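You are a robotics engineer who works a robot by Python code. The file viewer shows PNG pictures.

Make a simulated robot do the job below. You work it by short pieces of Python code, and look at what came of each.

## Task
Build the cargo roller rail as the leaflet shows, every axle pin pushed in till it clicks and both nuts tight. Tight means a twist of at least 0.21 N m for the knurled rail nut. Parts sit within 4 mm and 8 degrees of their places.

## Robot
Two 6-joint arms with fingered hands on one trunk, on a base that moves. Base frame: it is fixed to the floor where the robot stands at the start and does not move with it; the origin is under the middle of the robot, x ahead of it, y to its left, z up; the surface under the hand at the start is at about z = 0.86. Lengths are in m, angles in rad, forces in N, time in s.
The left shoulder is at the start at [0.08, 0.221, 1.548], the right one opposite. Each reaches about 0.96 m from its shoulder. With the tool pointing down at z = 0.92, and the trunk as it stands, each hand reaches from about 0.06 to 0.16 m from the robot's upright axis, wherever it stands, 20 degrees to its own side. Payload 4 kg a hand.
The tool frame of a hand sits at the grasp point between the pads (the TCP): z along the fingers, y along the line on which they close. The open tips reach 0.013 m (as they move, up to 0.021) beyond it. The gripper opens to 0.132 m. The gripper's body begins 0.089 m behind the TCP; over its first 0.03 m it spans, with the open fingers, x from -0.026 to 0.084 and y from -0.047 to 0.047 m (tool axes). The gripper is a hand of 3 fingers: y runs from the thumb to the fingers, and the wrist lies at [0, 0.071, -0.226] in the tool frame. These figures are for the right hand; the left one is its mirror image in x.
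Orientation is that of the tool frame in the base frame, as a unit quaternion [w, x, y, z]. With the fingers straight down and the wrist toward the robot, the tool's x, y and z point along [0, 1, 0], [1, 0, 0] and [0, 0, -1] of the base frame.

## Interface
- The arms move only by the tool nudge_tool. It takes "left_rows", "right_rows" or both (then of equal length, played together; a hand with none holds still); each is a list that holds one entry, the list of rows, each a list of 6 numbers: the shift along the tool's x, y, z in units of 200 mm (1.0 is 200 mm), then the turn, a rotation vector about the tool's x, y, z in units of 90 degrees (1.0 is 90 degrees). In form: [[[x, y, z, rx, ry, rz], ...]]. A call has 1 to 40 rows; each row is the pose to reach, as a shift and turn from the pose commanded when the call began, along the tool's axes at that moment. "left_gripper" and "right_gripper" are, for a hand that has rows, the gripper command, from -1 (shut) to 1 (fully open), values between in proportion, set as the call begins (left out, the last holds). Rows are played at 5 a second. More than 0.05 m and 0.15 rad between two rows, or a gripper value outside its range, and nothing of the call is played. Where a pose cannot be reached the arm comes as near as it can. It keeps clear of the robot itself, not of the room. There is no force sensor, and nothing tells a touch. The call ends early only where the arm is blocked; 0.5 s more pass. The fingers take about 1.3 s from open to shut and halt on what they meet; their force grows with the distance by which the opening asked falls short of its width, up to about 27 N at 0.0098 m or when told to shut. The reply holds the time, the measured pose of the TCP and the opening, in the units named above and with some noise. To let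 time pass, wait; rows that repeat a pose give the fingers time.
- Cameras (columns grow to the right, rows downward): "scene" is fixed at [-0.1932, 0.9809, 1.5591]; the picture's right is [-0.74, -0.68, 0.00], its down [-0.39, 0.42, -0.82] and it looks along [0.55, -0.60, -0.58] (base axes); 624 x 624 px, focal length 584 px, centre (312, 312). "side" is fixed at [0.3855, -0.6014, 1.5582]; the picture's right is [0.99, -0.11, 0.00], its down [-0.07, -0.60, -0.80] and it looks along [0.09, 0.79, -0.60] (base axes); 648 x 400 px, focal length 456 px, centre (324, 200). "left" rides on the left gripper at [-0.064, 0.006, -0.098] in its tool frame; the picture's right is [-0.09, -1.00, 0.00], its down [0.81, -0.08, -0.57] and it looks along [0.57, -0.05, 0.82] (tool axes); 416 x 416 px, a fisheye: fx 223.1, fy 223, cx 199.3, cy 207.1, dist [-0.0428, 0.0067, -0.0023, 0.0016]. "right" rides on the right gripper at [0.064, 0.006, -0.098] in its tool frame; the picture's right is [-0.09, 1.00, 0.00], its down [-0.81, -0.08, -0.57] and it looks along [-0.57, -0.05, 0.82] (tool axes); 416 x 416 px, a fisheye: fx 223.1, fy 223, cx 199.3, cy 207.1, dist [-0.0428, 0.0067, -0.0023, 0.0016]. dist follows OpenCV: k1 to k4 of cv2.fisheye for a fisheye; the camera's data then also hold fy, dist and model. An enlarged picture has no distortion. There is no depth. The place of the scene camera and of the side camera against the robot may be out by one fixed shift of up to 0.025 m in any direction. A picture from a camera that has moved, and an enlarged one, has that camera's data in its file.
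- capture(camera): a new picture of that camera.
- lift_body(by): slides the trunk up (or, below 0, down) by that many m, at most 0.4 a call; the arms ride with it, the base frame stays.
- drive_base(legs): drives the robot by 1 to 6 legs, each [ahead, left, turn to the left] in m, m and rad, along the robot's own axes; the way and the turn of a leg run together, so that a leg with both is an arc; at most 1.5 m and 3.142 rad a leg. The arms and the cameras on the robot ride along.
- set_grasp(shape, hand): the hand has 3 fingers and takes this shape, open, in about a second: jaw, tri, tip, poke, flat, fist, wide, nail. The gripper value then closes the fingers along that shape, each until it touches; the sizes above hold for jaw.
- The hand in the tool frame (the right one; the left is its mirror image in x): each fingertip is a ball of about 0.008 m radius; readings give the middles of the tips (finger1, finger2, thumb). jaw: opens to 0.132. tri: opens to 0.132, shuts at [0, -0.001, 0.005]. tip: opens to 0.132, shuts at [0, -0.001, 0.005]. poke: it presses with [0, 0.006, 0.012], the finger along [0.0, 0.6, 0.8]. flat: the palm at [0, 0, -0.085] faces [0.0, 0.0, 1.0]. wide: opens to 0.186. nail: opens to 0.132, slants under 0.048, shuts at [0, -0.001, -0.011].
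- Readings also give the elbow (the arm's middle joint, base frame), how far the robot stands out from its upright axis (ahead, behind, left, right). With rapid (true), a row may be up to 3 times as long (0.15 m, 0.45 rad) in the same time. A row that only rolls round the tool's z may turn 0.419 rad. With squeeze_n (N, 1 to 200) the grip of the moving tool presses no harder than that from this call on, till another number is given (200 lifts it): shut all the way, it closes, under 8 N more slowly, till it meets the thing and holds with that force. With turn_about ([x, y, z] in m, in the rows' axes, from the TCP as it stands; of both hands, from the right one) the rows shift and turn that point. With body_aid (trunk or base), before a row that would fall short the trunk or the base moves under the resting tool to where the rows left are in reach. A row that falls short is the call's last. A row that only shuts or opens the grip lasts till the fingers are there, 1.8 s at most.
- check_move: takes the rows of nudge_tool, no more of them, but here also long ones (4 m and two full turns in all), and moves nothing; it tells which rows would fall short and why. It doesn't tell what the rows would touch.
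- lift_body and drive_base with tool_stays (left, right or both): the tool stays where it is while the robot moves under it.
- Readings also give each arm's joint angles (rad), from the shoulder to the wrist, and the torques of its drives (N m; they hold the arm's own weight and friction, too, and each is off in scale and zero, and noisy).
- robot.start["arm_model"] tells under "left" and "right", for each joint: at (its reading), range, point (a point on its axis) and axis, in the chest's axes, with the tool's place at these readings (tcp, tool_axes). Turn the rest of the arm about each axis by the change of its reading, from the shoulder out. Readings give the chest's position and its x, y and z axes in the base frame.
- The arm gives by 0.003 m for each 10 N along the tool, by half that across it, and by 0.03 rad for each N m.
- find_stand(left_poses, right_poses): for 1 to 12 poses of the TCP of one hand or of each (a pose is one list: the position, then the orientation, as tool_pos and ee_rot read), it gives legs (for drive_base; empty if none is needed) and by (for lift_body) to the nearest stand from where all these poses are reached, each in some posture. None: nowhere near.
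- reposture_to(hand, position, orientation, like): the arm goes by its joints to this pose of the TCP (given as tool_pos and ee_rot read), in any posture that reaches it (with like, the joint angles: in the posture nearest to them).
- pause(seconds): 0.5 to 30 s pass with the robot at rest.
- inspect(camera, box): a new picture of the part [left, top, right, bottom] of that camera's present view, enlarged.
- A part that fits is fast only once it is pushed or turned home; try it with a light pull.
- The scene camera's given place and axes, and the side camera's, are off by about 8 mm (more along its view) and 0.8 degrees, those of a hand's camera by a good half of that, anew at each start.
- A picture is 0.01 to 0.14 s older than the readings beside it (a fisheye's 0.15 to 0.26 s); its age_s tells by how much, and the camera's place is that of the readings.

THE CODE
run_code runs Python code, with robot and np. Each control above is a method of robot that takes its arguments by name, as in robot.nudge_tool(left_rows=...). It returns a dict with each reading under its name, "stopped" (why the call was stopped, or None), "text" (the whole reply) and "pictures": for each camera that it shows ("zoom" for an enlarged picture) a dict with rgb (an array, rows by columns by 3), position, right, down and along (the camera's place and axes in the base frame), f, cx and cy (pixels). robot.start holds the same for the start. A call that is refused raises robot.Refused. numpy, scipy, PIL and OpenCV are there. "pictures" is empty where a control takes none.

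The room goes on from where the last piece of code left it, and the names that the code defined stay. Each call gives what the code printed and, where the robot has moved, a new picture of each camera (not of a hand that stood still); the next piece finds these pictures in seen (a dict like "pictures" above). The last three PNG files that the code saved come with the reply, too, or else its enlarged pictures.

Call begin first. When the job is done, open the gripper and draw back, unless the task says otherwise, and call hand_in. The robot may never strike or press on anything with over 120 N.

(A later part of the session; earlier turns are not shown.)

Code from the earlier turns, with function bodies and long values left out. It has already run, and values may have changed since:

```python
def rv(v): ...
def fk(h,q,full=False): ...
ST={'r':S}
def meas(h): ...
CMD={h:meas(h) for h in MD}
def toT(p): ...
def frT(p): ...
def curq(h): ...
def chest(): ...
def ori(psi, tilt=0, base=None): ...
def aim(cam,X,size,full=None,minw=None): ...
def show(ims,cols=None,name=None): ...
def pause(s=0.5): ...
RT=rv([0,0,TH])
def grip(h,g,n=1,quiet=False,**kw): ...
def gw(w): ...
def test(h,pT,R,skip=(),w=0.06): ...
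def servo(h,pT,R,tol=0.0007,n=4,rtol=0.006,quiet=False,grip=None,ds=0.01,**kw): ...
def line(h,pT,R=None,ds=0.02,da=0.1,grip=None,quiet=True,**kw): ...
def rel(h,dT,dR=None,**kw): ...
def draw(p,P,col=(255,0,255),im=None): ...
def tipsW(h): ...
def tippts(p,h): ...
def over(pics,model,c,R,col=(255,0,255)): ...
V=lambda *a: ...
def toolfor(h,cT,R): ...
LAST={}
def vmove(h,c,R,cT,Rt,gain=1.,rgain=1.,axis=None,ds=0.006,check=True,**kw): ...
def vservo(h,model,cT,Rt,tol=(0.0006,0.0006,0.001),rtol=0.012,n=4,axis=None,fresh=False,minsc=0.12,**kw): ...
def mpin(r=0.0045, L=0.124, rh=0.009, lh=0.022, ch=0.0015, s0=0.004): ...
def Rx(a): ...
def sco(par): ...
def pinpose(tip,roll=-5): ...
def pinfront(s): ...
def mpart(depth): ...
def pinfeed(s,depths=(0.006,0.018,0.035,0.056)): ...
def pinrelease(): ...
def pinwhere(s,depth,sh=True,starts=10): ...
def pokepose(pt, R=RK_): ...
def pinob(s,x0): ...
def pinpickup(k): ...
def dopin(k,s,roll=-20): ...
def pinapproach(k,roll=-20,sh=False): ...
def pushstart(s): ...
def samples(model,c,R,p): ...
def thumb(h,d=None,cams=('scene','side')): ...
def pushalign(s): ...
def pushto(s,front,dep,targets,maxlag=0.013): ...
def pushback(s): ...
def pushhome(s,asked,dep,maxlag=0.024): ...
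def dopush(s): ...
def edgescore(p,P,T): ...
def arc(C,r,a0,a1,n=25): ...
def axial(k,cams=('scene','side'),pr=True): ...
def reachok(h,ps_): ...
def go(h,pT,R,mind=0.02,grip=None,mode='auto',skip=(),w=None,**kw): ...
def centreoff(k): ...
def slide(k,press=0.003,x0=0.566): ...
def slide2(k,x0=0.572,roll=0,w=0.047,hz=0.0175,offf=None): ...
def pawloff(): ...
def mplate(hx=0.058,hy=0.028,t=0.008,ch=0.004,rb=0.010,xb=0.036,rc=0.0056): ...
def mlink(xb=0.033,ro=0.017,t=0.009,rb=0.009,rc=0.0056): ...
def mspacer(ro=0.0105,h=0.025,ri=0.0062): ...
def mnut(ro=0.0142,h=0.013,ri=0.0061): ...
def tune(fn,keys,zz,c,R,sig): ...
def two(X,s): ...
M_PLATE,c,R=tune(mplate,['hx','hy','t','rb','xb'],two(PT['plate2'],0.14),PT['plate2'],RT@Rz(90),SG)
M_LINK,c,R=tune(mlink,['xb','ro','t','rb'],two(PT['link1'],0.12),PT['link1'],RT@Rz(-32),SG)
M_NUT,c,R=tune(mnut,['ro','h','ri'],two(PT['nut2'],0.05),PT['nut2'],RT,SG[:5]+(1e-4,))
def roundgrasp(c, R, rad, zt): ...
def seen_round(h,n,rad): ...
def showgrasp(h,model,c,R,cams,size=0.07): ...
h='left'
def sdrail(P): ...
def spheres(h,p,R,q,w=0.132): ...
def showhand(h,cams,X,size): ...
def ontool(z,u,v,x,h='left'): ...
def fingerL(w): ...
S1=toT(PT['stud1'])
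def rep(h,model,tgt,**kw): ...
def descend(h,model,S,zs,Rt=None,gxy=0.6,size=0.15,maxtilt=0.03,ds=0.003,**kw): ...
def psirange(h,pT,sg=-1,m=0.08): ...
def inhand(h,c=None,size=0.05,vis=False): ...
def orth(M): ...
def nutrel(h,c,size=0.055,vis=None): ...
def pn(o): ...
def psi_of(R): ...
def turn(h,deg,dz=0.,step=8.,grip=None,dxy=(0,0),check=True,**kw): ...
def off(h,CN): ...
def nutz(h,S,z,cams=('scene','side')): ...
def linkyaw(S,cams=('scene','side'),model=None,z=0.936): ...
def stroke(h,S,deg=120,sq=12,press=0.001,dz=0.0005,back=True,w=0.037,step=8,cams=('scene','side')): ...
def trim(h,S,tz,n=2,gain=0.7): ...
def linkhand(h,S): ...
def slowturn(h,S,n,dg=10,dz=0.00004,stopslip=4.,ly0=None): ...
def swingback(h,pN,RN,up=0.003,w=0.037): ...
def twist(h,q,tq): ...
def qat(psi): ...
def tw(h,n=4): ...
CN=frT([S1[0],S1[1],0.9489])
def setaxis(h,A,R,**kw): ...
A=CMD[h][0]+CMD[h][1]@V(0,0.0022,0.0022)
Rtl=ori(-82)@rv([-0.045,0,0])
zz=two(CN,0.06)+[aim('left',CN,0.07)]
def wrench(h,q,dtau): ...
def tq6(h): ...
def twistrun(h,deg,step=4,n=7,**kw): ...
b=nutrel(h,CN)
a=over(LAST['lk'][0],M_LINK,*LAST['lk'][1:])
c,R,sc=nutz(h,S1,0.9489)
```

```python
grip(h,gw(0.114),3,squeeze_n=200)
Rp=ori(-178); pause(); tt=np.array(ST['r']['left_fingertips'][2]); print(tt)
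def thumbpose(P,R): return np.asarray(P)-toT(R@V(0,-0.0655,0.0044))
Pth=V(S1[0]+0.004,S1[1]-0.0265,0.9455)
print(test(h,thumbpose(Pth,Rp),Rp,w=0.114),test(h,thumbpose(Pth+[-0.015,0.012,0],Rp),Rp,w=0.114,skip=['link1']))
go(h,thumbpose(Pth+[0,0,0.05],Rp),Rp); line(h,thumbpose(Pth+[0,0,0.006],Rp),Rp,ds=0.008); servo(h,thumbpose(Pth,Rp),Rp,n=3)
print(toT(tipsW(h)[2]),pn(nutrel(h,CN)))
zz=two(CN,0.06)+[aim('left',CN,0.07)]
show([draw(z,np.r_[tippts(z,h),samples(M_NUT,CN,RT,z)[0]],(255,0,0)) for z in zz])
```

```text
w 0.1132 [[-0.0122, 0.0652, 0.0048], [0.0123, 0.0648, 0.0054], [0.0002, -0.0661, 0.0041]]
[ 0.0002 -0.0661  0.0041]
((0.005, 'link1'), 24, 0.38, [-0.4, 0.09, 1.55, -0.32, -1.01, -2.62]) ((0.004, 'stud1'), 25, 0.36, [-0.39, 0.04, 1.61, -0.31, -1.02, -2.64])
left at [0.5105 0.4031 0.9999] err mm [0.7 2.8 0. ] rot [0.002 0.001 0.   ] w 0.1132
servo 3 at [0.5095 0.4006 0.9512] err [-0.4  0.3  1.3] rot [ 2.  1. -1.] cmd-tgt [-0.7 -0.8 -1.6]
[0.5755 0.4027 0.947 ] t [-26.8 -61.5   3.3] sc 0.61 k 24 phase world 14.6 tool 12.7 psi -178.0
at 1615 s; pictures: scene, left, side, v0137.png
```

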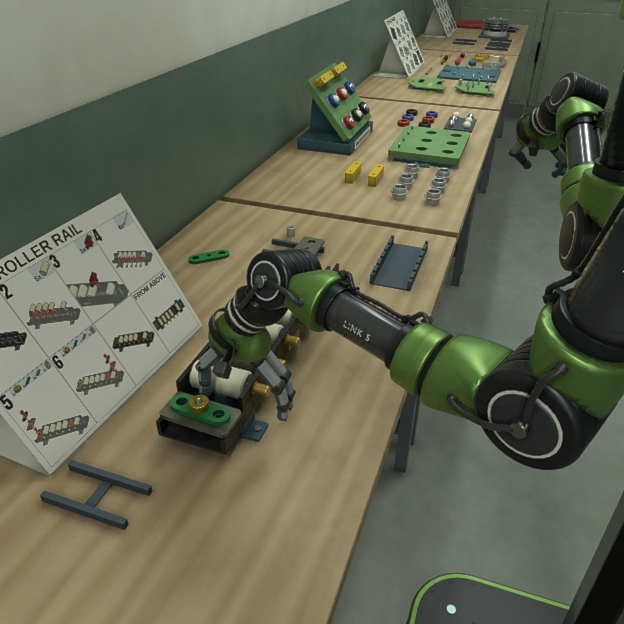

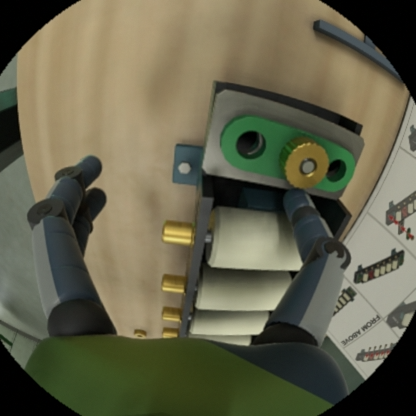

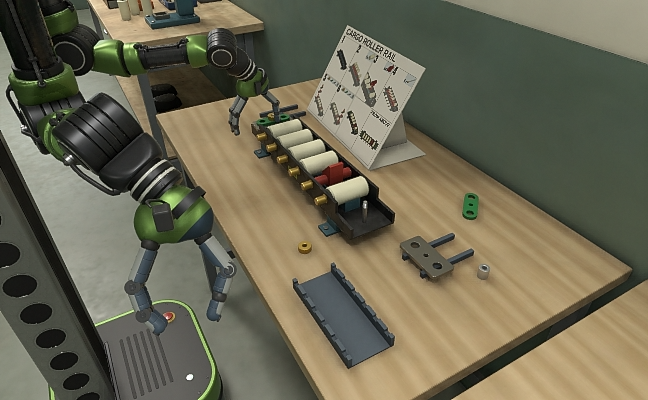

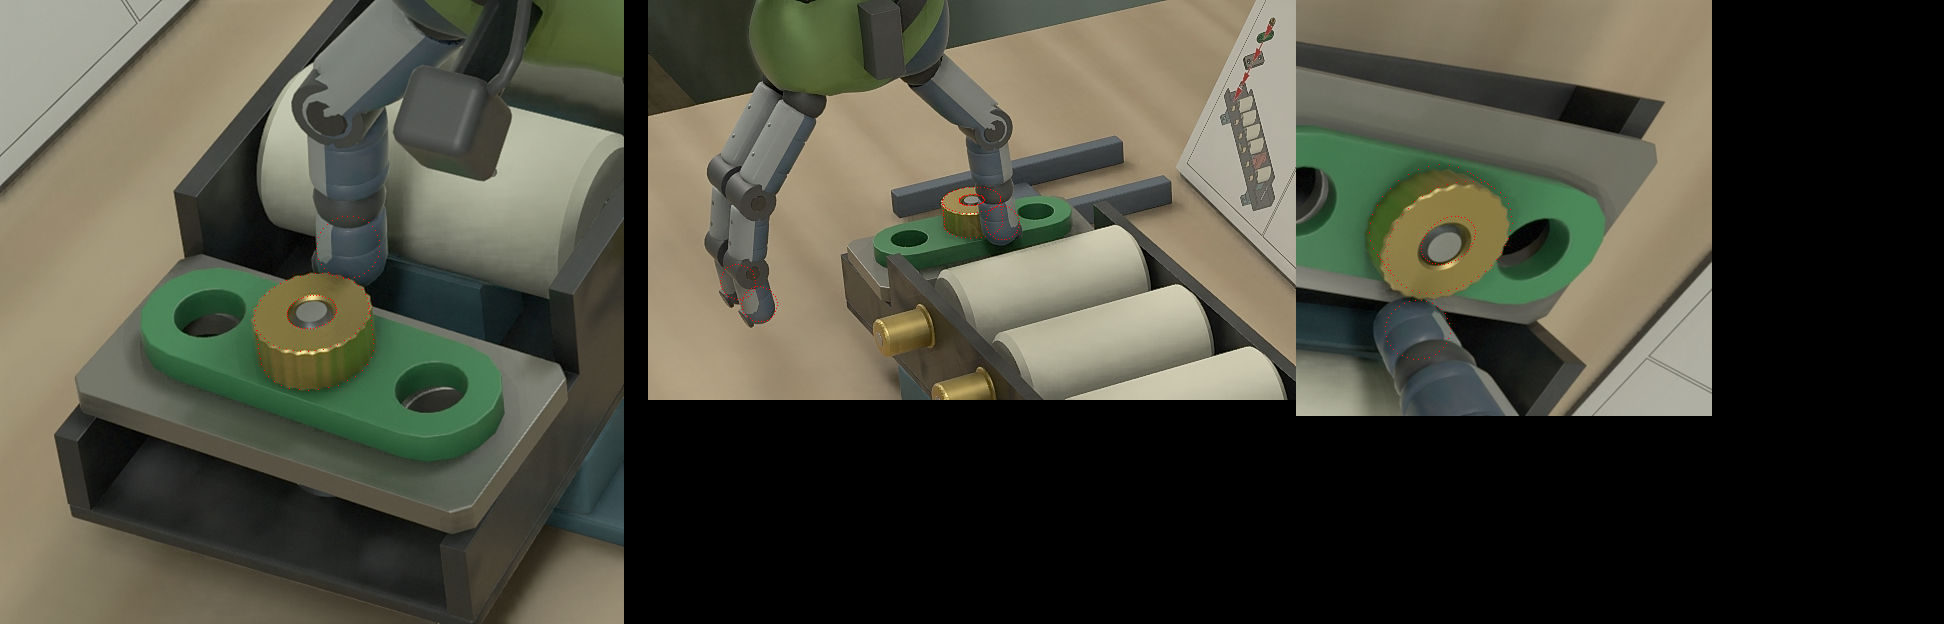

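```python
def jacW(h,P):
    c,A=chest(); p,R,ps,ax=fk(h,curq(h),True); ps=ps@A.T+c; ax=ax@A.T; Pm=A@p+c+(P-meas(h)[0]); return np.cross(ax,Pm-ps)
SIG=np.array([0.4,0.7,0.4,0.15,0.2,0.1])
def force(h,T0,P):   # force the hand puts on the thing, T frame
    J=jacW(h,P); d=tq6(h)-T0; F=np.linalg.lstsq(J/SIG[:,None],d/SIG,rcond=None)[0]; return RT.T@F,((d-J@F)/SIG)
def base(h,n=3):
    v=[]
    for i in range(n): pause(); v.append(tq6(h))
    return np.mean(v,0)
def thumbrep(h,S,T0,zn=0.9489,ph=True):
    CN=frT([S[0],S[1],zn]); tp=tipsW(h)[2]; n=toT(tp)[:2]-S[:2]; r=np.linalg.norm(n); n/=r; P=frT([S[0]+0.0135*n[0],S[1]+0.0135*n[1],tp[2]])
    F,res=force(h,T0,P); N=-F[:2]@n; Ft=F[0]*n[1]-F[1]*n[0]
    s='F %s N %.1f Ft(cw) %.1f twist %.2f | r %.1f ang %.0f z %.1f res %.1f tip %s'%(F.round(1),N,Ft,Ft*0.0135,r*1000,np.degrees(np.arctan2(n[1],n[0])),tp[2]*1000,np.abs(res).max(),(np.array(ST['r'][h+'_fingertips'][2])*1000).round(1))
    if ph: o=nutrel(h,CN); s+=' | phase %.1f k%d t %s'%(o['ph'],o['k'],(o['t']*1000).round(1))
    print(s); return N,Ft
T0=base(h); print(T0); thumbrep(h,S1,T0)
for i in range(8):
    rel(h,[-0.0002,0.002 if i<2 else 0.0015,0],ds=0.002,check=False); N,Ft=thumbrep(h,S1,T0)
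    if N>20: break
zz=two(CN,0.06)+[aim('left',CN,0.07)]
show([draw(z,np.r_[tippts(z,h),samples(M_NUT,CN,RT,z)[0]],(255,0,0)) for z in zz])
```

```text
[ 0.8067 11.9333  8.7133 -0.5867  0.27   -0.0933]
F [ 0.1  0.2 -0. ] N 0.2 Ft(cw) -0.1 twist -0.00 | r 26.8 ang -81 z 947.0 res 0.2 tip [  0.2 -66.1   4.1] | phase 14.6 k24 t [-26.8 -61.7   3.6]
F [-1.6  0.2  1.4] N 0.4 Ft(cw) 1.6 twist 0.02 | r 24.5 ang -83 z 944.9 res 0.4 tip [  0.2 -66.1   4.1] | phase 14.7 k24 t [-24.1 -62.1   2.9]
F [ 1.3  1.1 -1.8] N 0.9 Ft(cw) -1.5 twist -0.02 | r 24.2 ang -82 z 945.5 res 0.6 tip [  0.2 -66.1   4.1] | phase 14.8 k23 t [-23.7 -62.8   3. ]
F [-1.2  4.4  1.3] N 4.5 Ft(cw) 0.8 twist 0.01 | r 23.4 ang -85 z 944.3 res 0.5 tip [ -0.1 -65.3   4.9] | phase 14.7 k24 t [-23.9 -61.8   2.1]
F [-1.4  6.5  2.6] N 6.6 Ft(cw) 0.4 twist 0.01 | r 23.2 ang -82 z 944.6 res 0.6 tip [  0.  -65.8   3.8] | phase 14.5 k24 t [-23.3 -62.    1.7]
F [-1.2  8.   2.9] N 8.1 Ft(cw) 0.1 twist 0.00 | r 23.0 ang -82 z 944.8 res 0.7 tip [  0.  -65.8   3.8] | phase 14.8 k23 t [-23.  -62.2   1.7]
F [-1.9 11.6  3.3] N 11.8 Ft(cw) 0.5 twist 0.01 | r 23.8 ang -83 z 945.2 res 1.0 tip [  0.  -65.8   3.8] | phase 14.7 k23 t [-22.9 -61.8   1.8]
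F [-0.1 14.7  1.5] N 14.5 Ft(cw) -2.4 twist -0.03 | r 22.4 ang -80 z 943.2 res 0.5 tip [  0.  -65.8   3.8] | phase 0.1 k24 t [-22.4 -61.8   2.1]
F [-1.  16.9  2.9] N 16.8 Ft(cw) -2.2 twist -0.03 | r 22.4 ang -79 z 943.0 res 0.6 tip [  0.  -65.8   3.8] | phase 14.9 k24 t [-22.4 -61.3   1.4]
at 1625 s; pictures: scene, left, side, v0138.png
```

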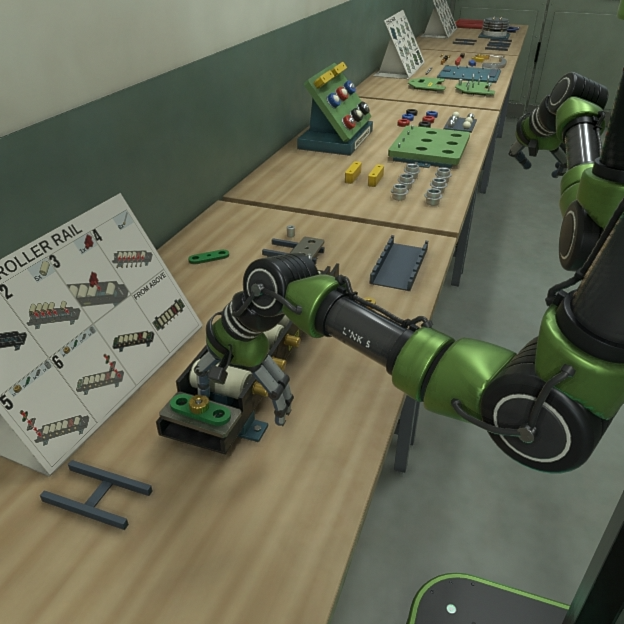

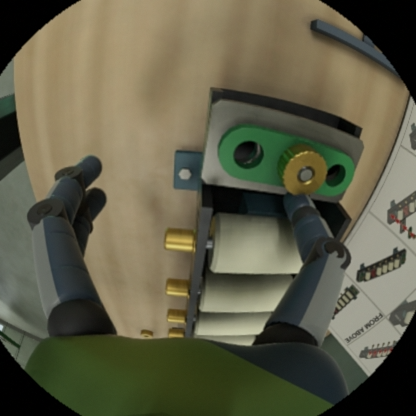

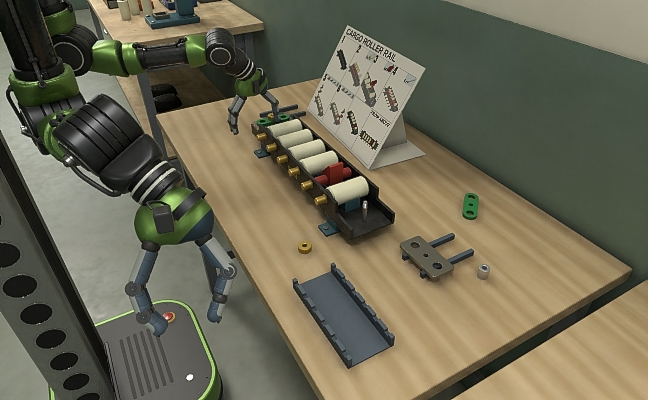

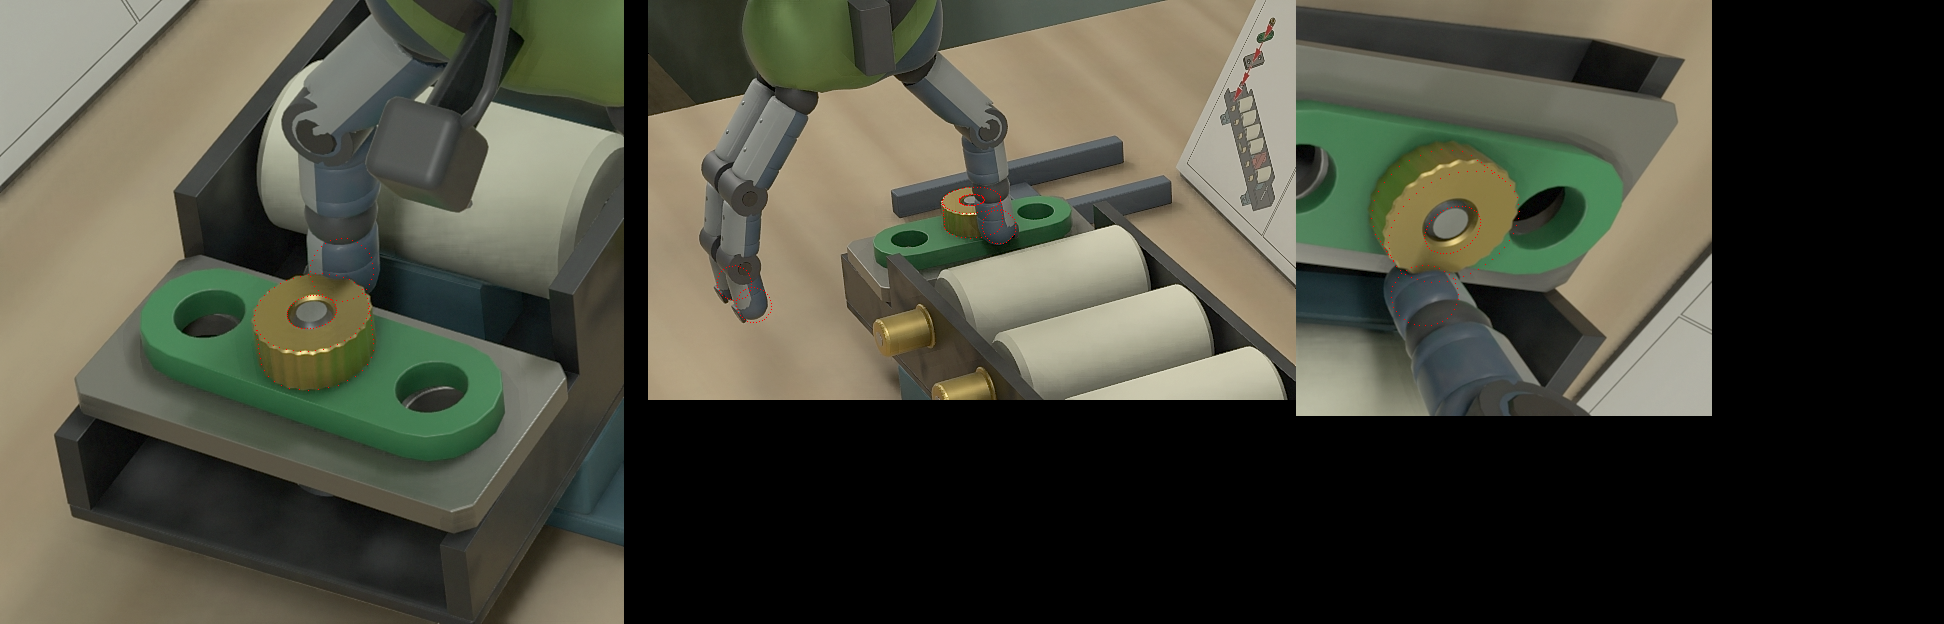

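```python
for i in range(4):
    rel(h,[-0.0006,0.0015,0.0002],ds=0.002,check=False); N,Ft=thumbrep(h,S1,T0)
    if N>24.5: break
print('--')
for i in range(6):
    rel(h,[-0.002,0.0,0.0],ds=0.002,check=False); N,Ft=thumbrep(h,S1,T0)
    tp=toT(tipsW(h)[2])
    if Ft>23 or tp[0]<S1[0]-0.004 or tp[2]>0.9475: break
print(linkhand(h,S1))
zz=two(CN,0.06)+[aim('left',CN,0.07)]
show([draw(z,np.r_[tippts(z,h),samples(M_NUT,CN,RT,z)[0]],(255,0,0)) for z in zz])
```

```text
F [-1.7 18.3  3.2] N 18.4 Ft(cw) -0.7 twist -0.01 | r 21.4 ang -83 z 944.6 res 0.7 tip [  0.  -65.8   3.8] | phase 0.9 k24 t [-22.2 -61.2   1.6]
F [-2.2 19.4  3.8] N 19.5 Ft(cw) 0.4 twist 0.01 | r 22.9 ang -85 z 944.4 res 1.0 tip [  0.  -65.8   3.8] | phase 1.0 k23 t [-22.  -61.7   1.6]
F [-1.1 18.7  1.8] N 18.7 Ft(cw) -1.7 twist -0.02 | r 17.9 ang -82 z 945.3 res 0.7 tip [ -0.7 -67.1   4.8] | phase 1.4 k23 t [-20.  -62.7   3.3]
F [-1.2 19.3  2.1] N 19.3 Ft(cw) -0.8 twist -0.01 | r 18.6 ang -84 z 947.1 res 0.9 tip [  0.1 -66.    3.6] | phase 0.7 k23 t [-17.9 -63.1   3.4]
--
F [-2.4 18.7  1.7] N 18.9 Ft(cw) 1.0 twist 0.01 | r 17.4 ang -86 z 946.1 res 0.4 tip [ -0.2 -66.8   3.9] | phase 0.6 k23 t [-17.8 -63.8   3.8]
F [-6.4 19.6  4.5] N 20.2 Ft(cw) 3.8 twist 0.05 | r 17.0 ang -82 z 945.8 res 0.4 tip [ -0.3 -69.4   3.1] | phase 0.7 k23 t [-17.8 -65.9   2.9]
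F [-9.9 18.2  4.5] N 19.5 Ft(cw) 6.9 twist 0.09 | r 16.8 ang -81 z 947.7 res 1.1 tip [ -1.1 -68.9   3.1] | phase 0.9 k23 t [-17.9 -66.2   3.5]
(-3.1, 0.3)
at 1629 s; pictures: scene, left, side, v0139.png
```

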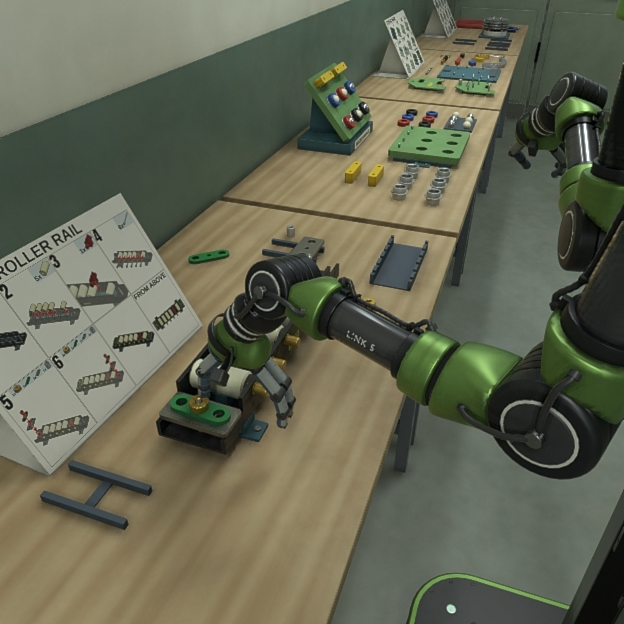

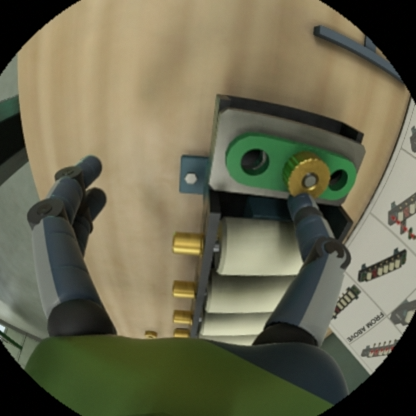

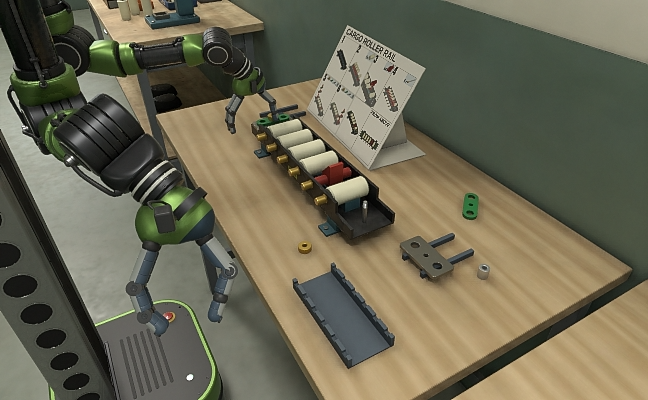

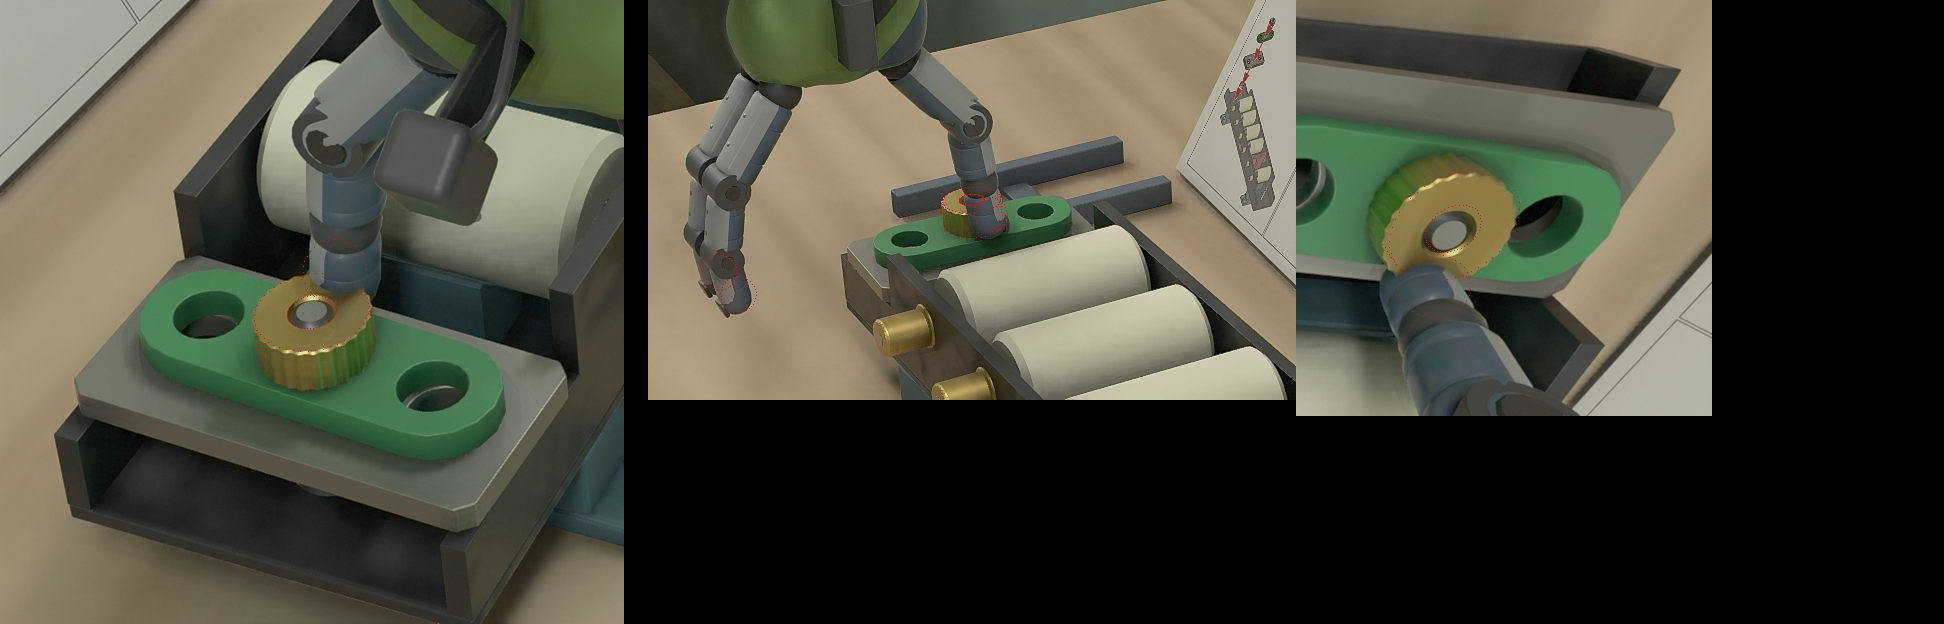

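```python
for i in range(8):
    rel(h,[-0.002,-0.0003,-0.0002],ds=0.002,check=False); N,Ft=thumbrep(h,S1,T0)
    tp=toT(tipsW(h)[2])
    if Ft>25 or tp[0]<S1[0]-0.004 or tp[2]>0.9488 or N<10: break
print(linkhand(h,S1))
zz=two(CN,0.06)+[aim('left',CN,0.07)]
show([draw(z,np.r_[tippts(z,h),samples(M_NUT,CN,RT,z)[0]],(255,0,0)) for z in zz])
```

```text
F [-14.9  17.1   5.1] N 17.8 Ft(cw) 14.1 twist 0.19 | r 17.7 ang -87 z 946.7 res 0.8 tip [ -0.3 -69.2   3.3] | phase 1.0 k23 t [-18.1 -67.    3.6]
F [-18.6  17.9   6. ] N 18.2 Ft(cw) 18.3 twist 0.25 | r 18.1 ang -89 z 947.2 res 0.4 tip [ -0.3 -69.2   3.3] | phase 1.1 k23 t [-18.4 -67.3   3.6]
F [-22.7  17.9   5.7] N 16.5 Ft(cw) 23.8 twist 0.32 | r 18.9 ang -93 z 946.5 res 0.8 tip [  0.3 -68.2   4.1] | phase 1.0 k23 t [-18.8 -67.3   4.1]
F [-26.1  18.7   6.5] N 17.0 Ft(cw) 27.2 twist 0.37 | r 19.0 ang -94 z 946.8 res 1.0 tip [  0.3 -68.2   4.1] | phase 0.7 k23 t [-19.  -67.1   4.8]
(-2.9, 0.33)
at 1633 s; pictures: scene, side, v0140.png
```

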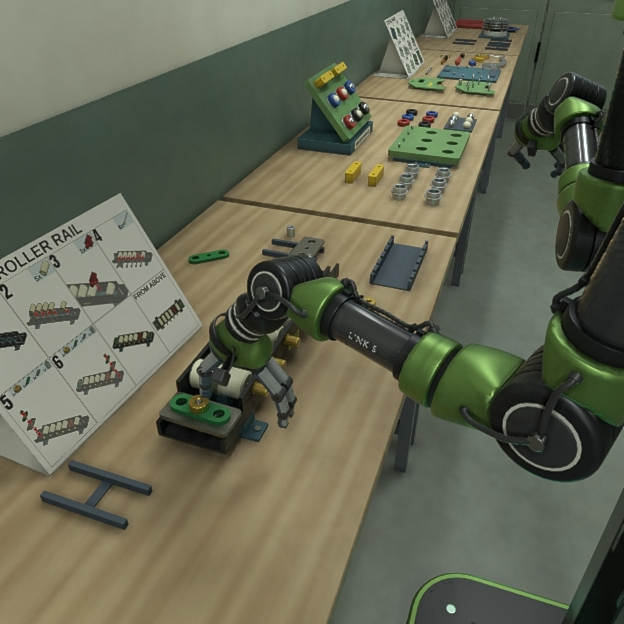

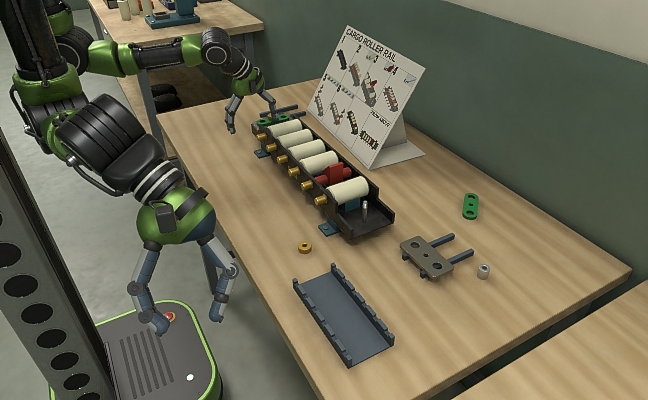

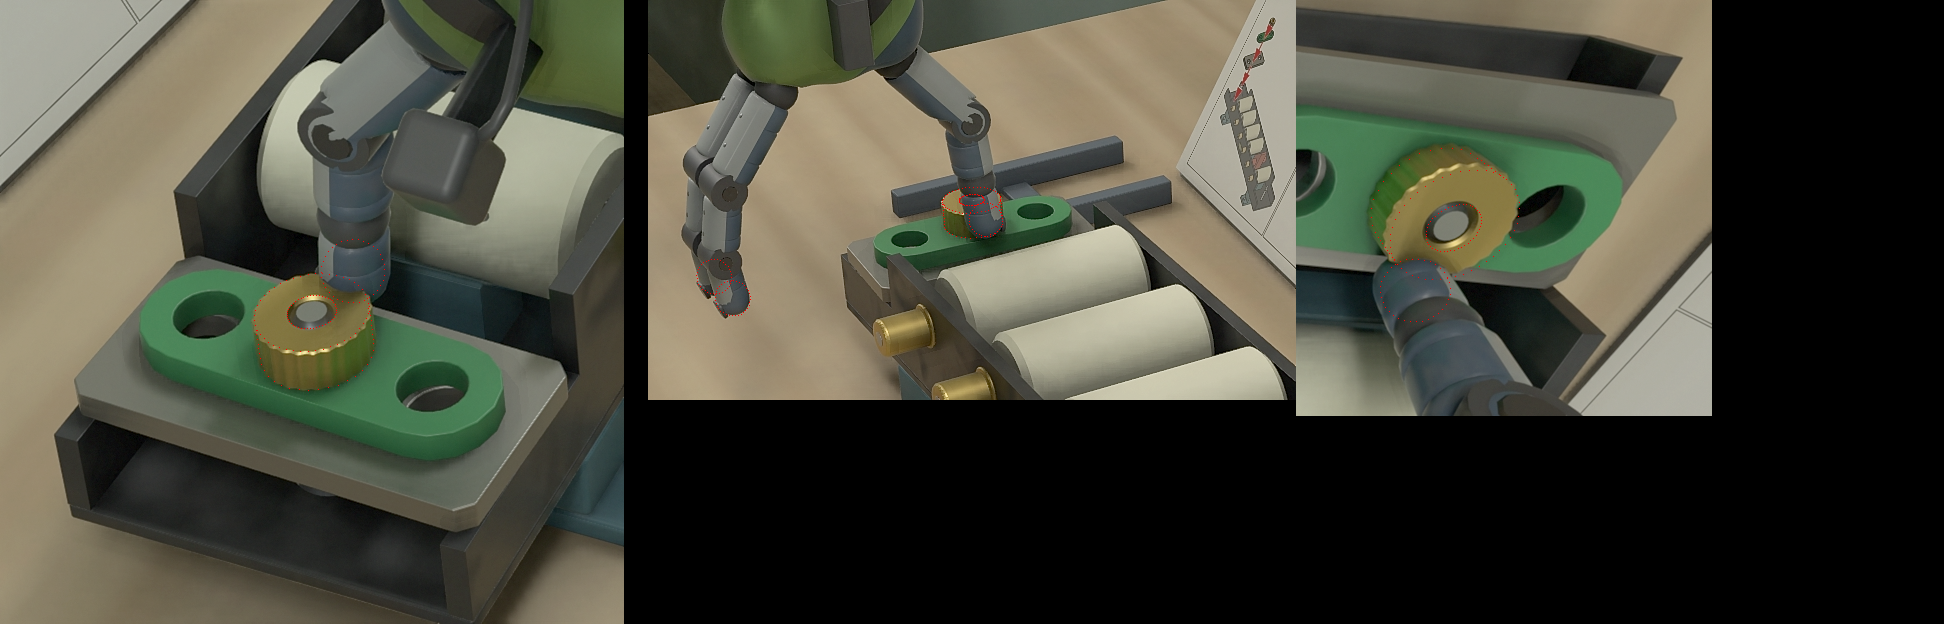

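```python
rel(h,[0.013,-0.001,0],ds=0.003,check=False); thumbrep(h,S1,T0)
rel(h,[0.002,-0.016,0.001],ds=0.003,check=False); pause(); thumbrep(h,S1,T0)
rel(h,[0,0,0.05],ds=0.01); pause()
print('link',linkyaw(S1),toT(LAST['lk'][1])); a=over(LAST['lk'][0],M_LINK,*LAST['lk'][1:])
print('plate',linkyaw(S1,model=M_PLATE,z=0.927),toT(LAST['lk'][1])); c,R,sc=nutz(h,S1,0.9489); print(toT(c),sc)
show(a)
```

```text
F [-12.1  17.5  -2.7] N 16.9 Ft(cw) 12.9 twist 0.17 | r 20.8 ang -92 z 948.3 res 1.7 tip [  0.7 -60.5   6.5] | phase 0.8 k24 t [-19.9 -58.8   6.7]
F [ 0.4 -0.  -0.3] N -0.1 Ft(cw) -0.4 twist -0.01 | r 24.6 ang -86 z 945.6 res 0.3 tip [ -0.4 -65.9   4.2] | phase 0.6 k24 t [-24.1 -64.1   4. ]
link (-3.2, array([0.56, 0.48])) [0.5709 0.4288 0.9359]
plate (-2.0, array([0.61, 0.15])) [0.5713 0.4294 0.9266]
[0.5715 0.429  0.9489] [0.44 0.44]
at 1639 s; pictures: scene, left, side, v0141.png
```

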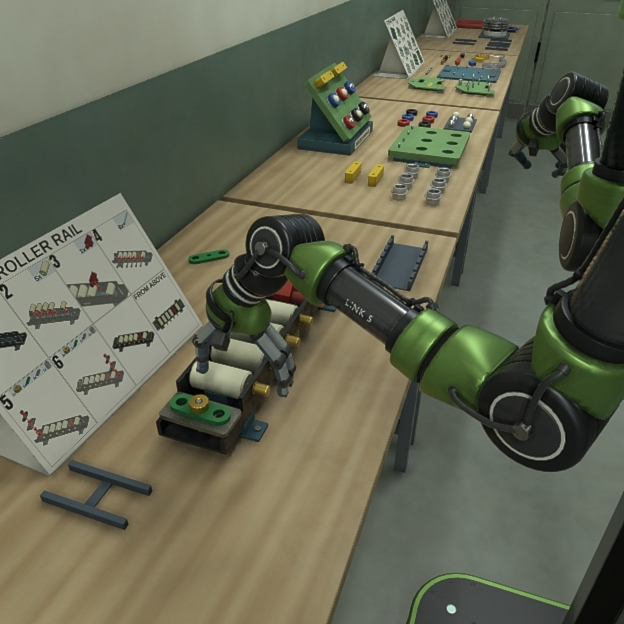

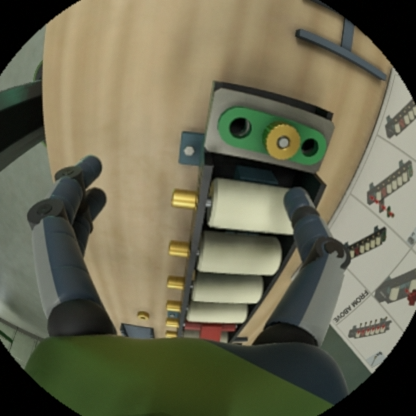

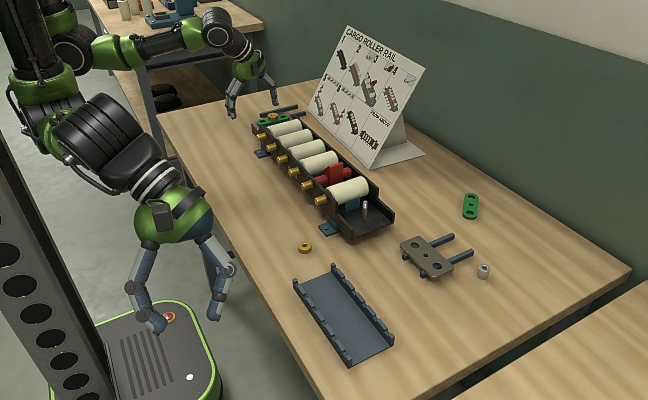

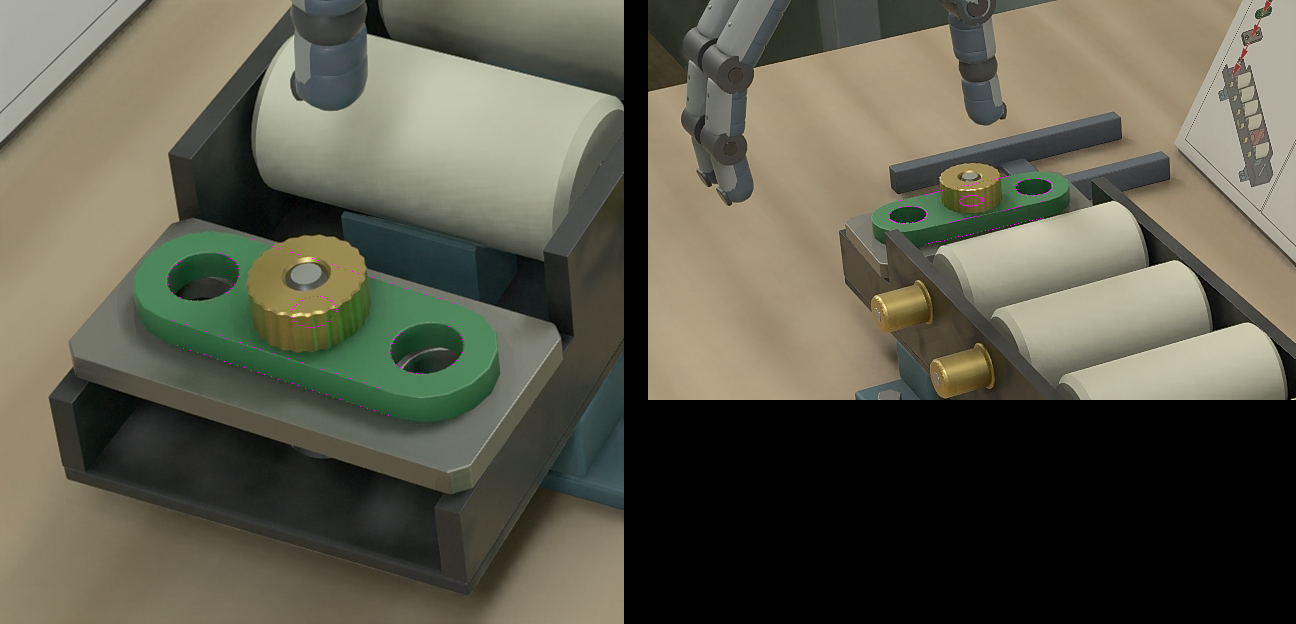

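```python
Rp=ori(-178); Pth=V(S1[0]+0.0265,S1[1]+0.002,0.9462)
line(h,thumbpose(Pth+[0,0,0.04],Rp),Rp); line(h,thumbpose(Pth+[0,0,0.006],Rp),Rp,ds=0.008); servo(h,thumbpose(Pth,Rp),Rp,n=3)
T0=base(h); thumbrep(h,S1,T0)
for i in range(8):
    rel(h,[-0.002 if i<2 else -0.0015,0,0],ds=0.002,check=False); N,Ft=thumbrep(h,S1,T0)
    if N>13: break
zz=two(CN,0.06)+[aim('left',CN,0.07)]
show([draw(z,np.r_[tippts(z,h),samples(M_NUT,CN,RT,z)[0]],(255,0,0)) for z in zz])
```

```text
servo 3 at [0.5331 0.427  0.9489] err [ 0.7 -1.8 -1.7] rot [-2. -1.  3.] cmd-tgt [-1.  -2.1 -2. ]
F [ 0.2 -0.  -0.4] N -0.2 Ft(cw) 0.0 twist 0.00 | r 27.5 ang 2 z 944.8 res 0.1 tip [ -0.4 -65.9   4.2] | phase 0.3 k24 t [ -0.7 -38.    3.5]
F [-0.8  0.1  0.8] N 0.8 Ft(cw) -0.2 twist -0.00 | r 25.7 ang 5 z 945.7 res 0.6 tip [ -0.4 -65.9   4.2] | phase 0.4 k24 t [ -0.1 -38.4   3.8]
F [-2.2  0.7  1.1] N 2.2 Ft(cw) -0.9 twist -0.01 | r 24.0 ang 3 z 947.1 res 0.8 tip [  0.2 -66.5   3.2] | phase 0.4 k24 t [  0.6 -40.4   4.2]
F [-1.9  0.1  0. ] N 1.9 Ft(cw) -0.3 twist -0.00 | r 23.5 ang 5 z 947.2 res 0.8 tip [ -0.2 -67.3   3.4] | phase 0.3 k24 t [  0.2 -43.3   3.7]
F [-5.1  0.   0. ] N 5.0 Ft(cw) -0.5 twist -0.01 | r 23.1 ang 5 z 946.8 res 0.6 tip [ -0.2 -67.3   3.4] | phase 0.0 k24 t [  0.5 -44.    3.8]
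F [-8.8 -0.   2.3] N 8.8 Ft(cw) -0.5 twist -0.01 | r 22.5 ang 4 z 946.5 res 0.7 tip [ -0.1 -68.    3.5] | phase 15.0 k24 t [  0.7 -44.1   4.1]
F [-9.4 -0.4  0.8] N 9.4 Ft(cw) -0.1 twist -0.00 | r 21.3 ang 3 z 948.9 res 0.9 tip [ -0.6 -67.9   3.9] | phase 0.2 k24 t [  0.3 -45.5   4.1]
F [-12.5  -0.7   1. ] N 12.5 Ft(cw) 0.1 twist 0.00 | r 21.4 ang 3 z 946.8 res 0.6 tip [  0.  -68.3   4.1] | phase 0.2 k24 t [  0.2 -44.9   4.5]
F [-16.2  -0.6   1.7] N 16.2 Ft(cw) -0.7 twist -0.01 | r 20.8 ang 5 z 947.5 res 0.2 tip [ -0.5 -68.1   3.5] | phase 0.3 k24 t [  0.3 -45.2   4.5]
at 1653 s; pictures: scene, left, side, v0142.png
```

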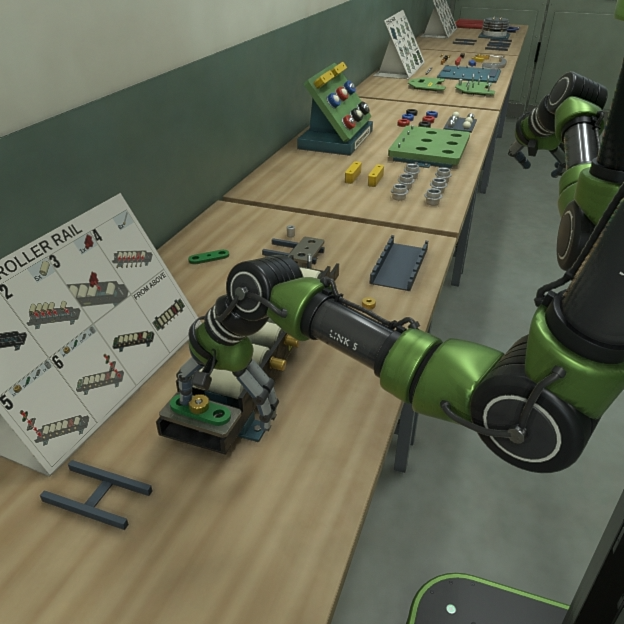

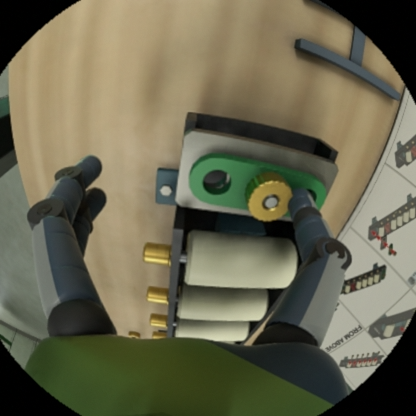

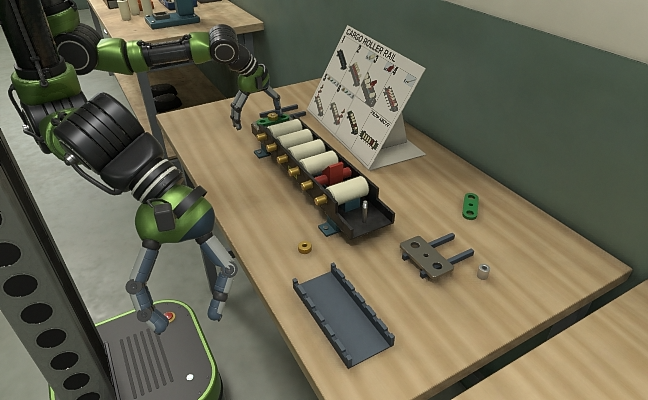

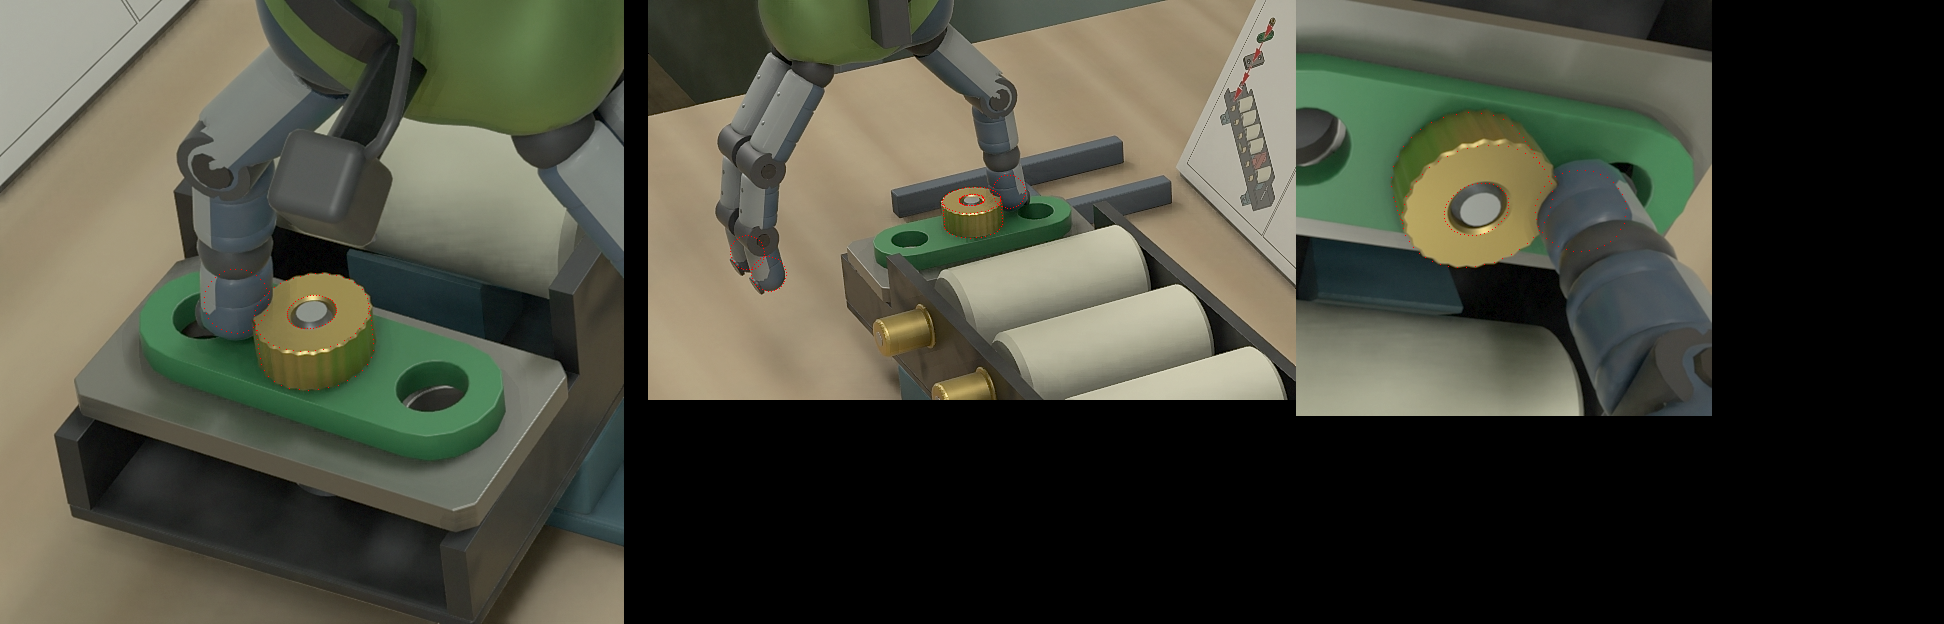

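```python
for i in range(10):
    rel(h,[0,-0.002,-0.0002],ds=0.002,check=False); N,Ft=thumbrep(h,S1,T0)
    tp=toT(tipsW(h)[2])
    if Ft>22 or tp[1]<S1[1]-0.007 or tp[2]>0.9495 or N<7: break
zz=two(CN,0.06)+[aim('left',CN,0.07)]
show([draw(z,np.r_[tippts(z,h),samples(M_NUT,CN,RT,z)[0]],(255,0,0)) for z in zz])
```

```text
F [-17.8  -2.7   2.5] N 17.9 Ft(cw) 2.1 twist 0.03 | r 20.1 ang 2 z 947.7 res 0.8 tip [  0.  -66.8   3.8] | phase 15.0 k24 t [ -0.3 -44.8   4.6]
F [-18.5  -4.9  -0.5] N 18.3 Ft(cw) 5.5 twist 0.07 | r 22.5 ang -2 z 947.3 res 0.6 tip [  0.  -66.8   3.8] | phase 0.4 k24 t [ -0.7 -44.4   4.6]
F [-19.7  -6.6   1.4] N 19.8 Ft(cw) 6.5 twist 0.09 | r 21.1 ang 0 z 947.2 res 0.6 tip [  0.  -66.8   3.8] | phase 0.3 k24 t [ -1.4 -44.3   4.3]
F [-18.8  -7.3  -0.7] N 17.2 Ft(cw) 10.4 twist 0.14 | r 21.2 ang -10 z 949.0 res 0.6 tip [  0.  -65.4   4.2] | phase 0.2 k24 t [ -3.3 -44.1   5.1]
F [-20.   -8.8  -1.3] N 18.0 Ft(cw) 12.4 twist 0.17 | r 20.1 ang -11 z 948.0 res 0.4 tip [  0.  -65.4   4.2] | phase 0.1 k24 t [ -5.1 -43.4   5. ]
F [-19.4  -9.7  -2.1] N 15.9 Ft(cw) 14.8 twist 0.20 | r 20.7 ang -16 z 948.4 res 0.7 tip [  0.  -65.4   4.2] | phase 14.8 k24 t [ -5.7 -43.9   5.8]
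F [ 2.6 13.7 -4. ] N 13.9 Ft(cw) -0.5 twist -0.01 | r 23.3 ang -99 z 947.3 res 0.9 tip [  0.5 -50.1   6.8] | phase 1.1 k24 t [-22.  -52.1   7.1]
at 1658 s; pictures: scene, right, left, side, v0143.png
```

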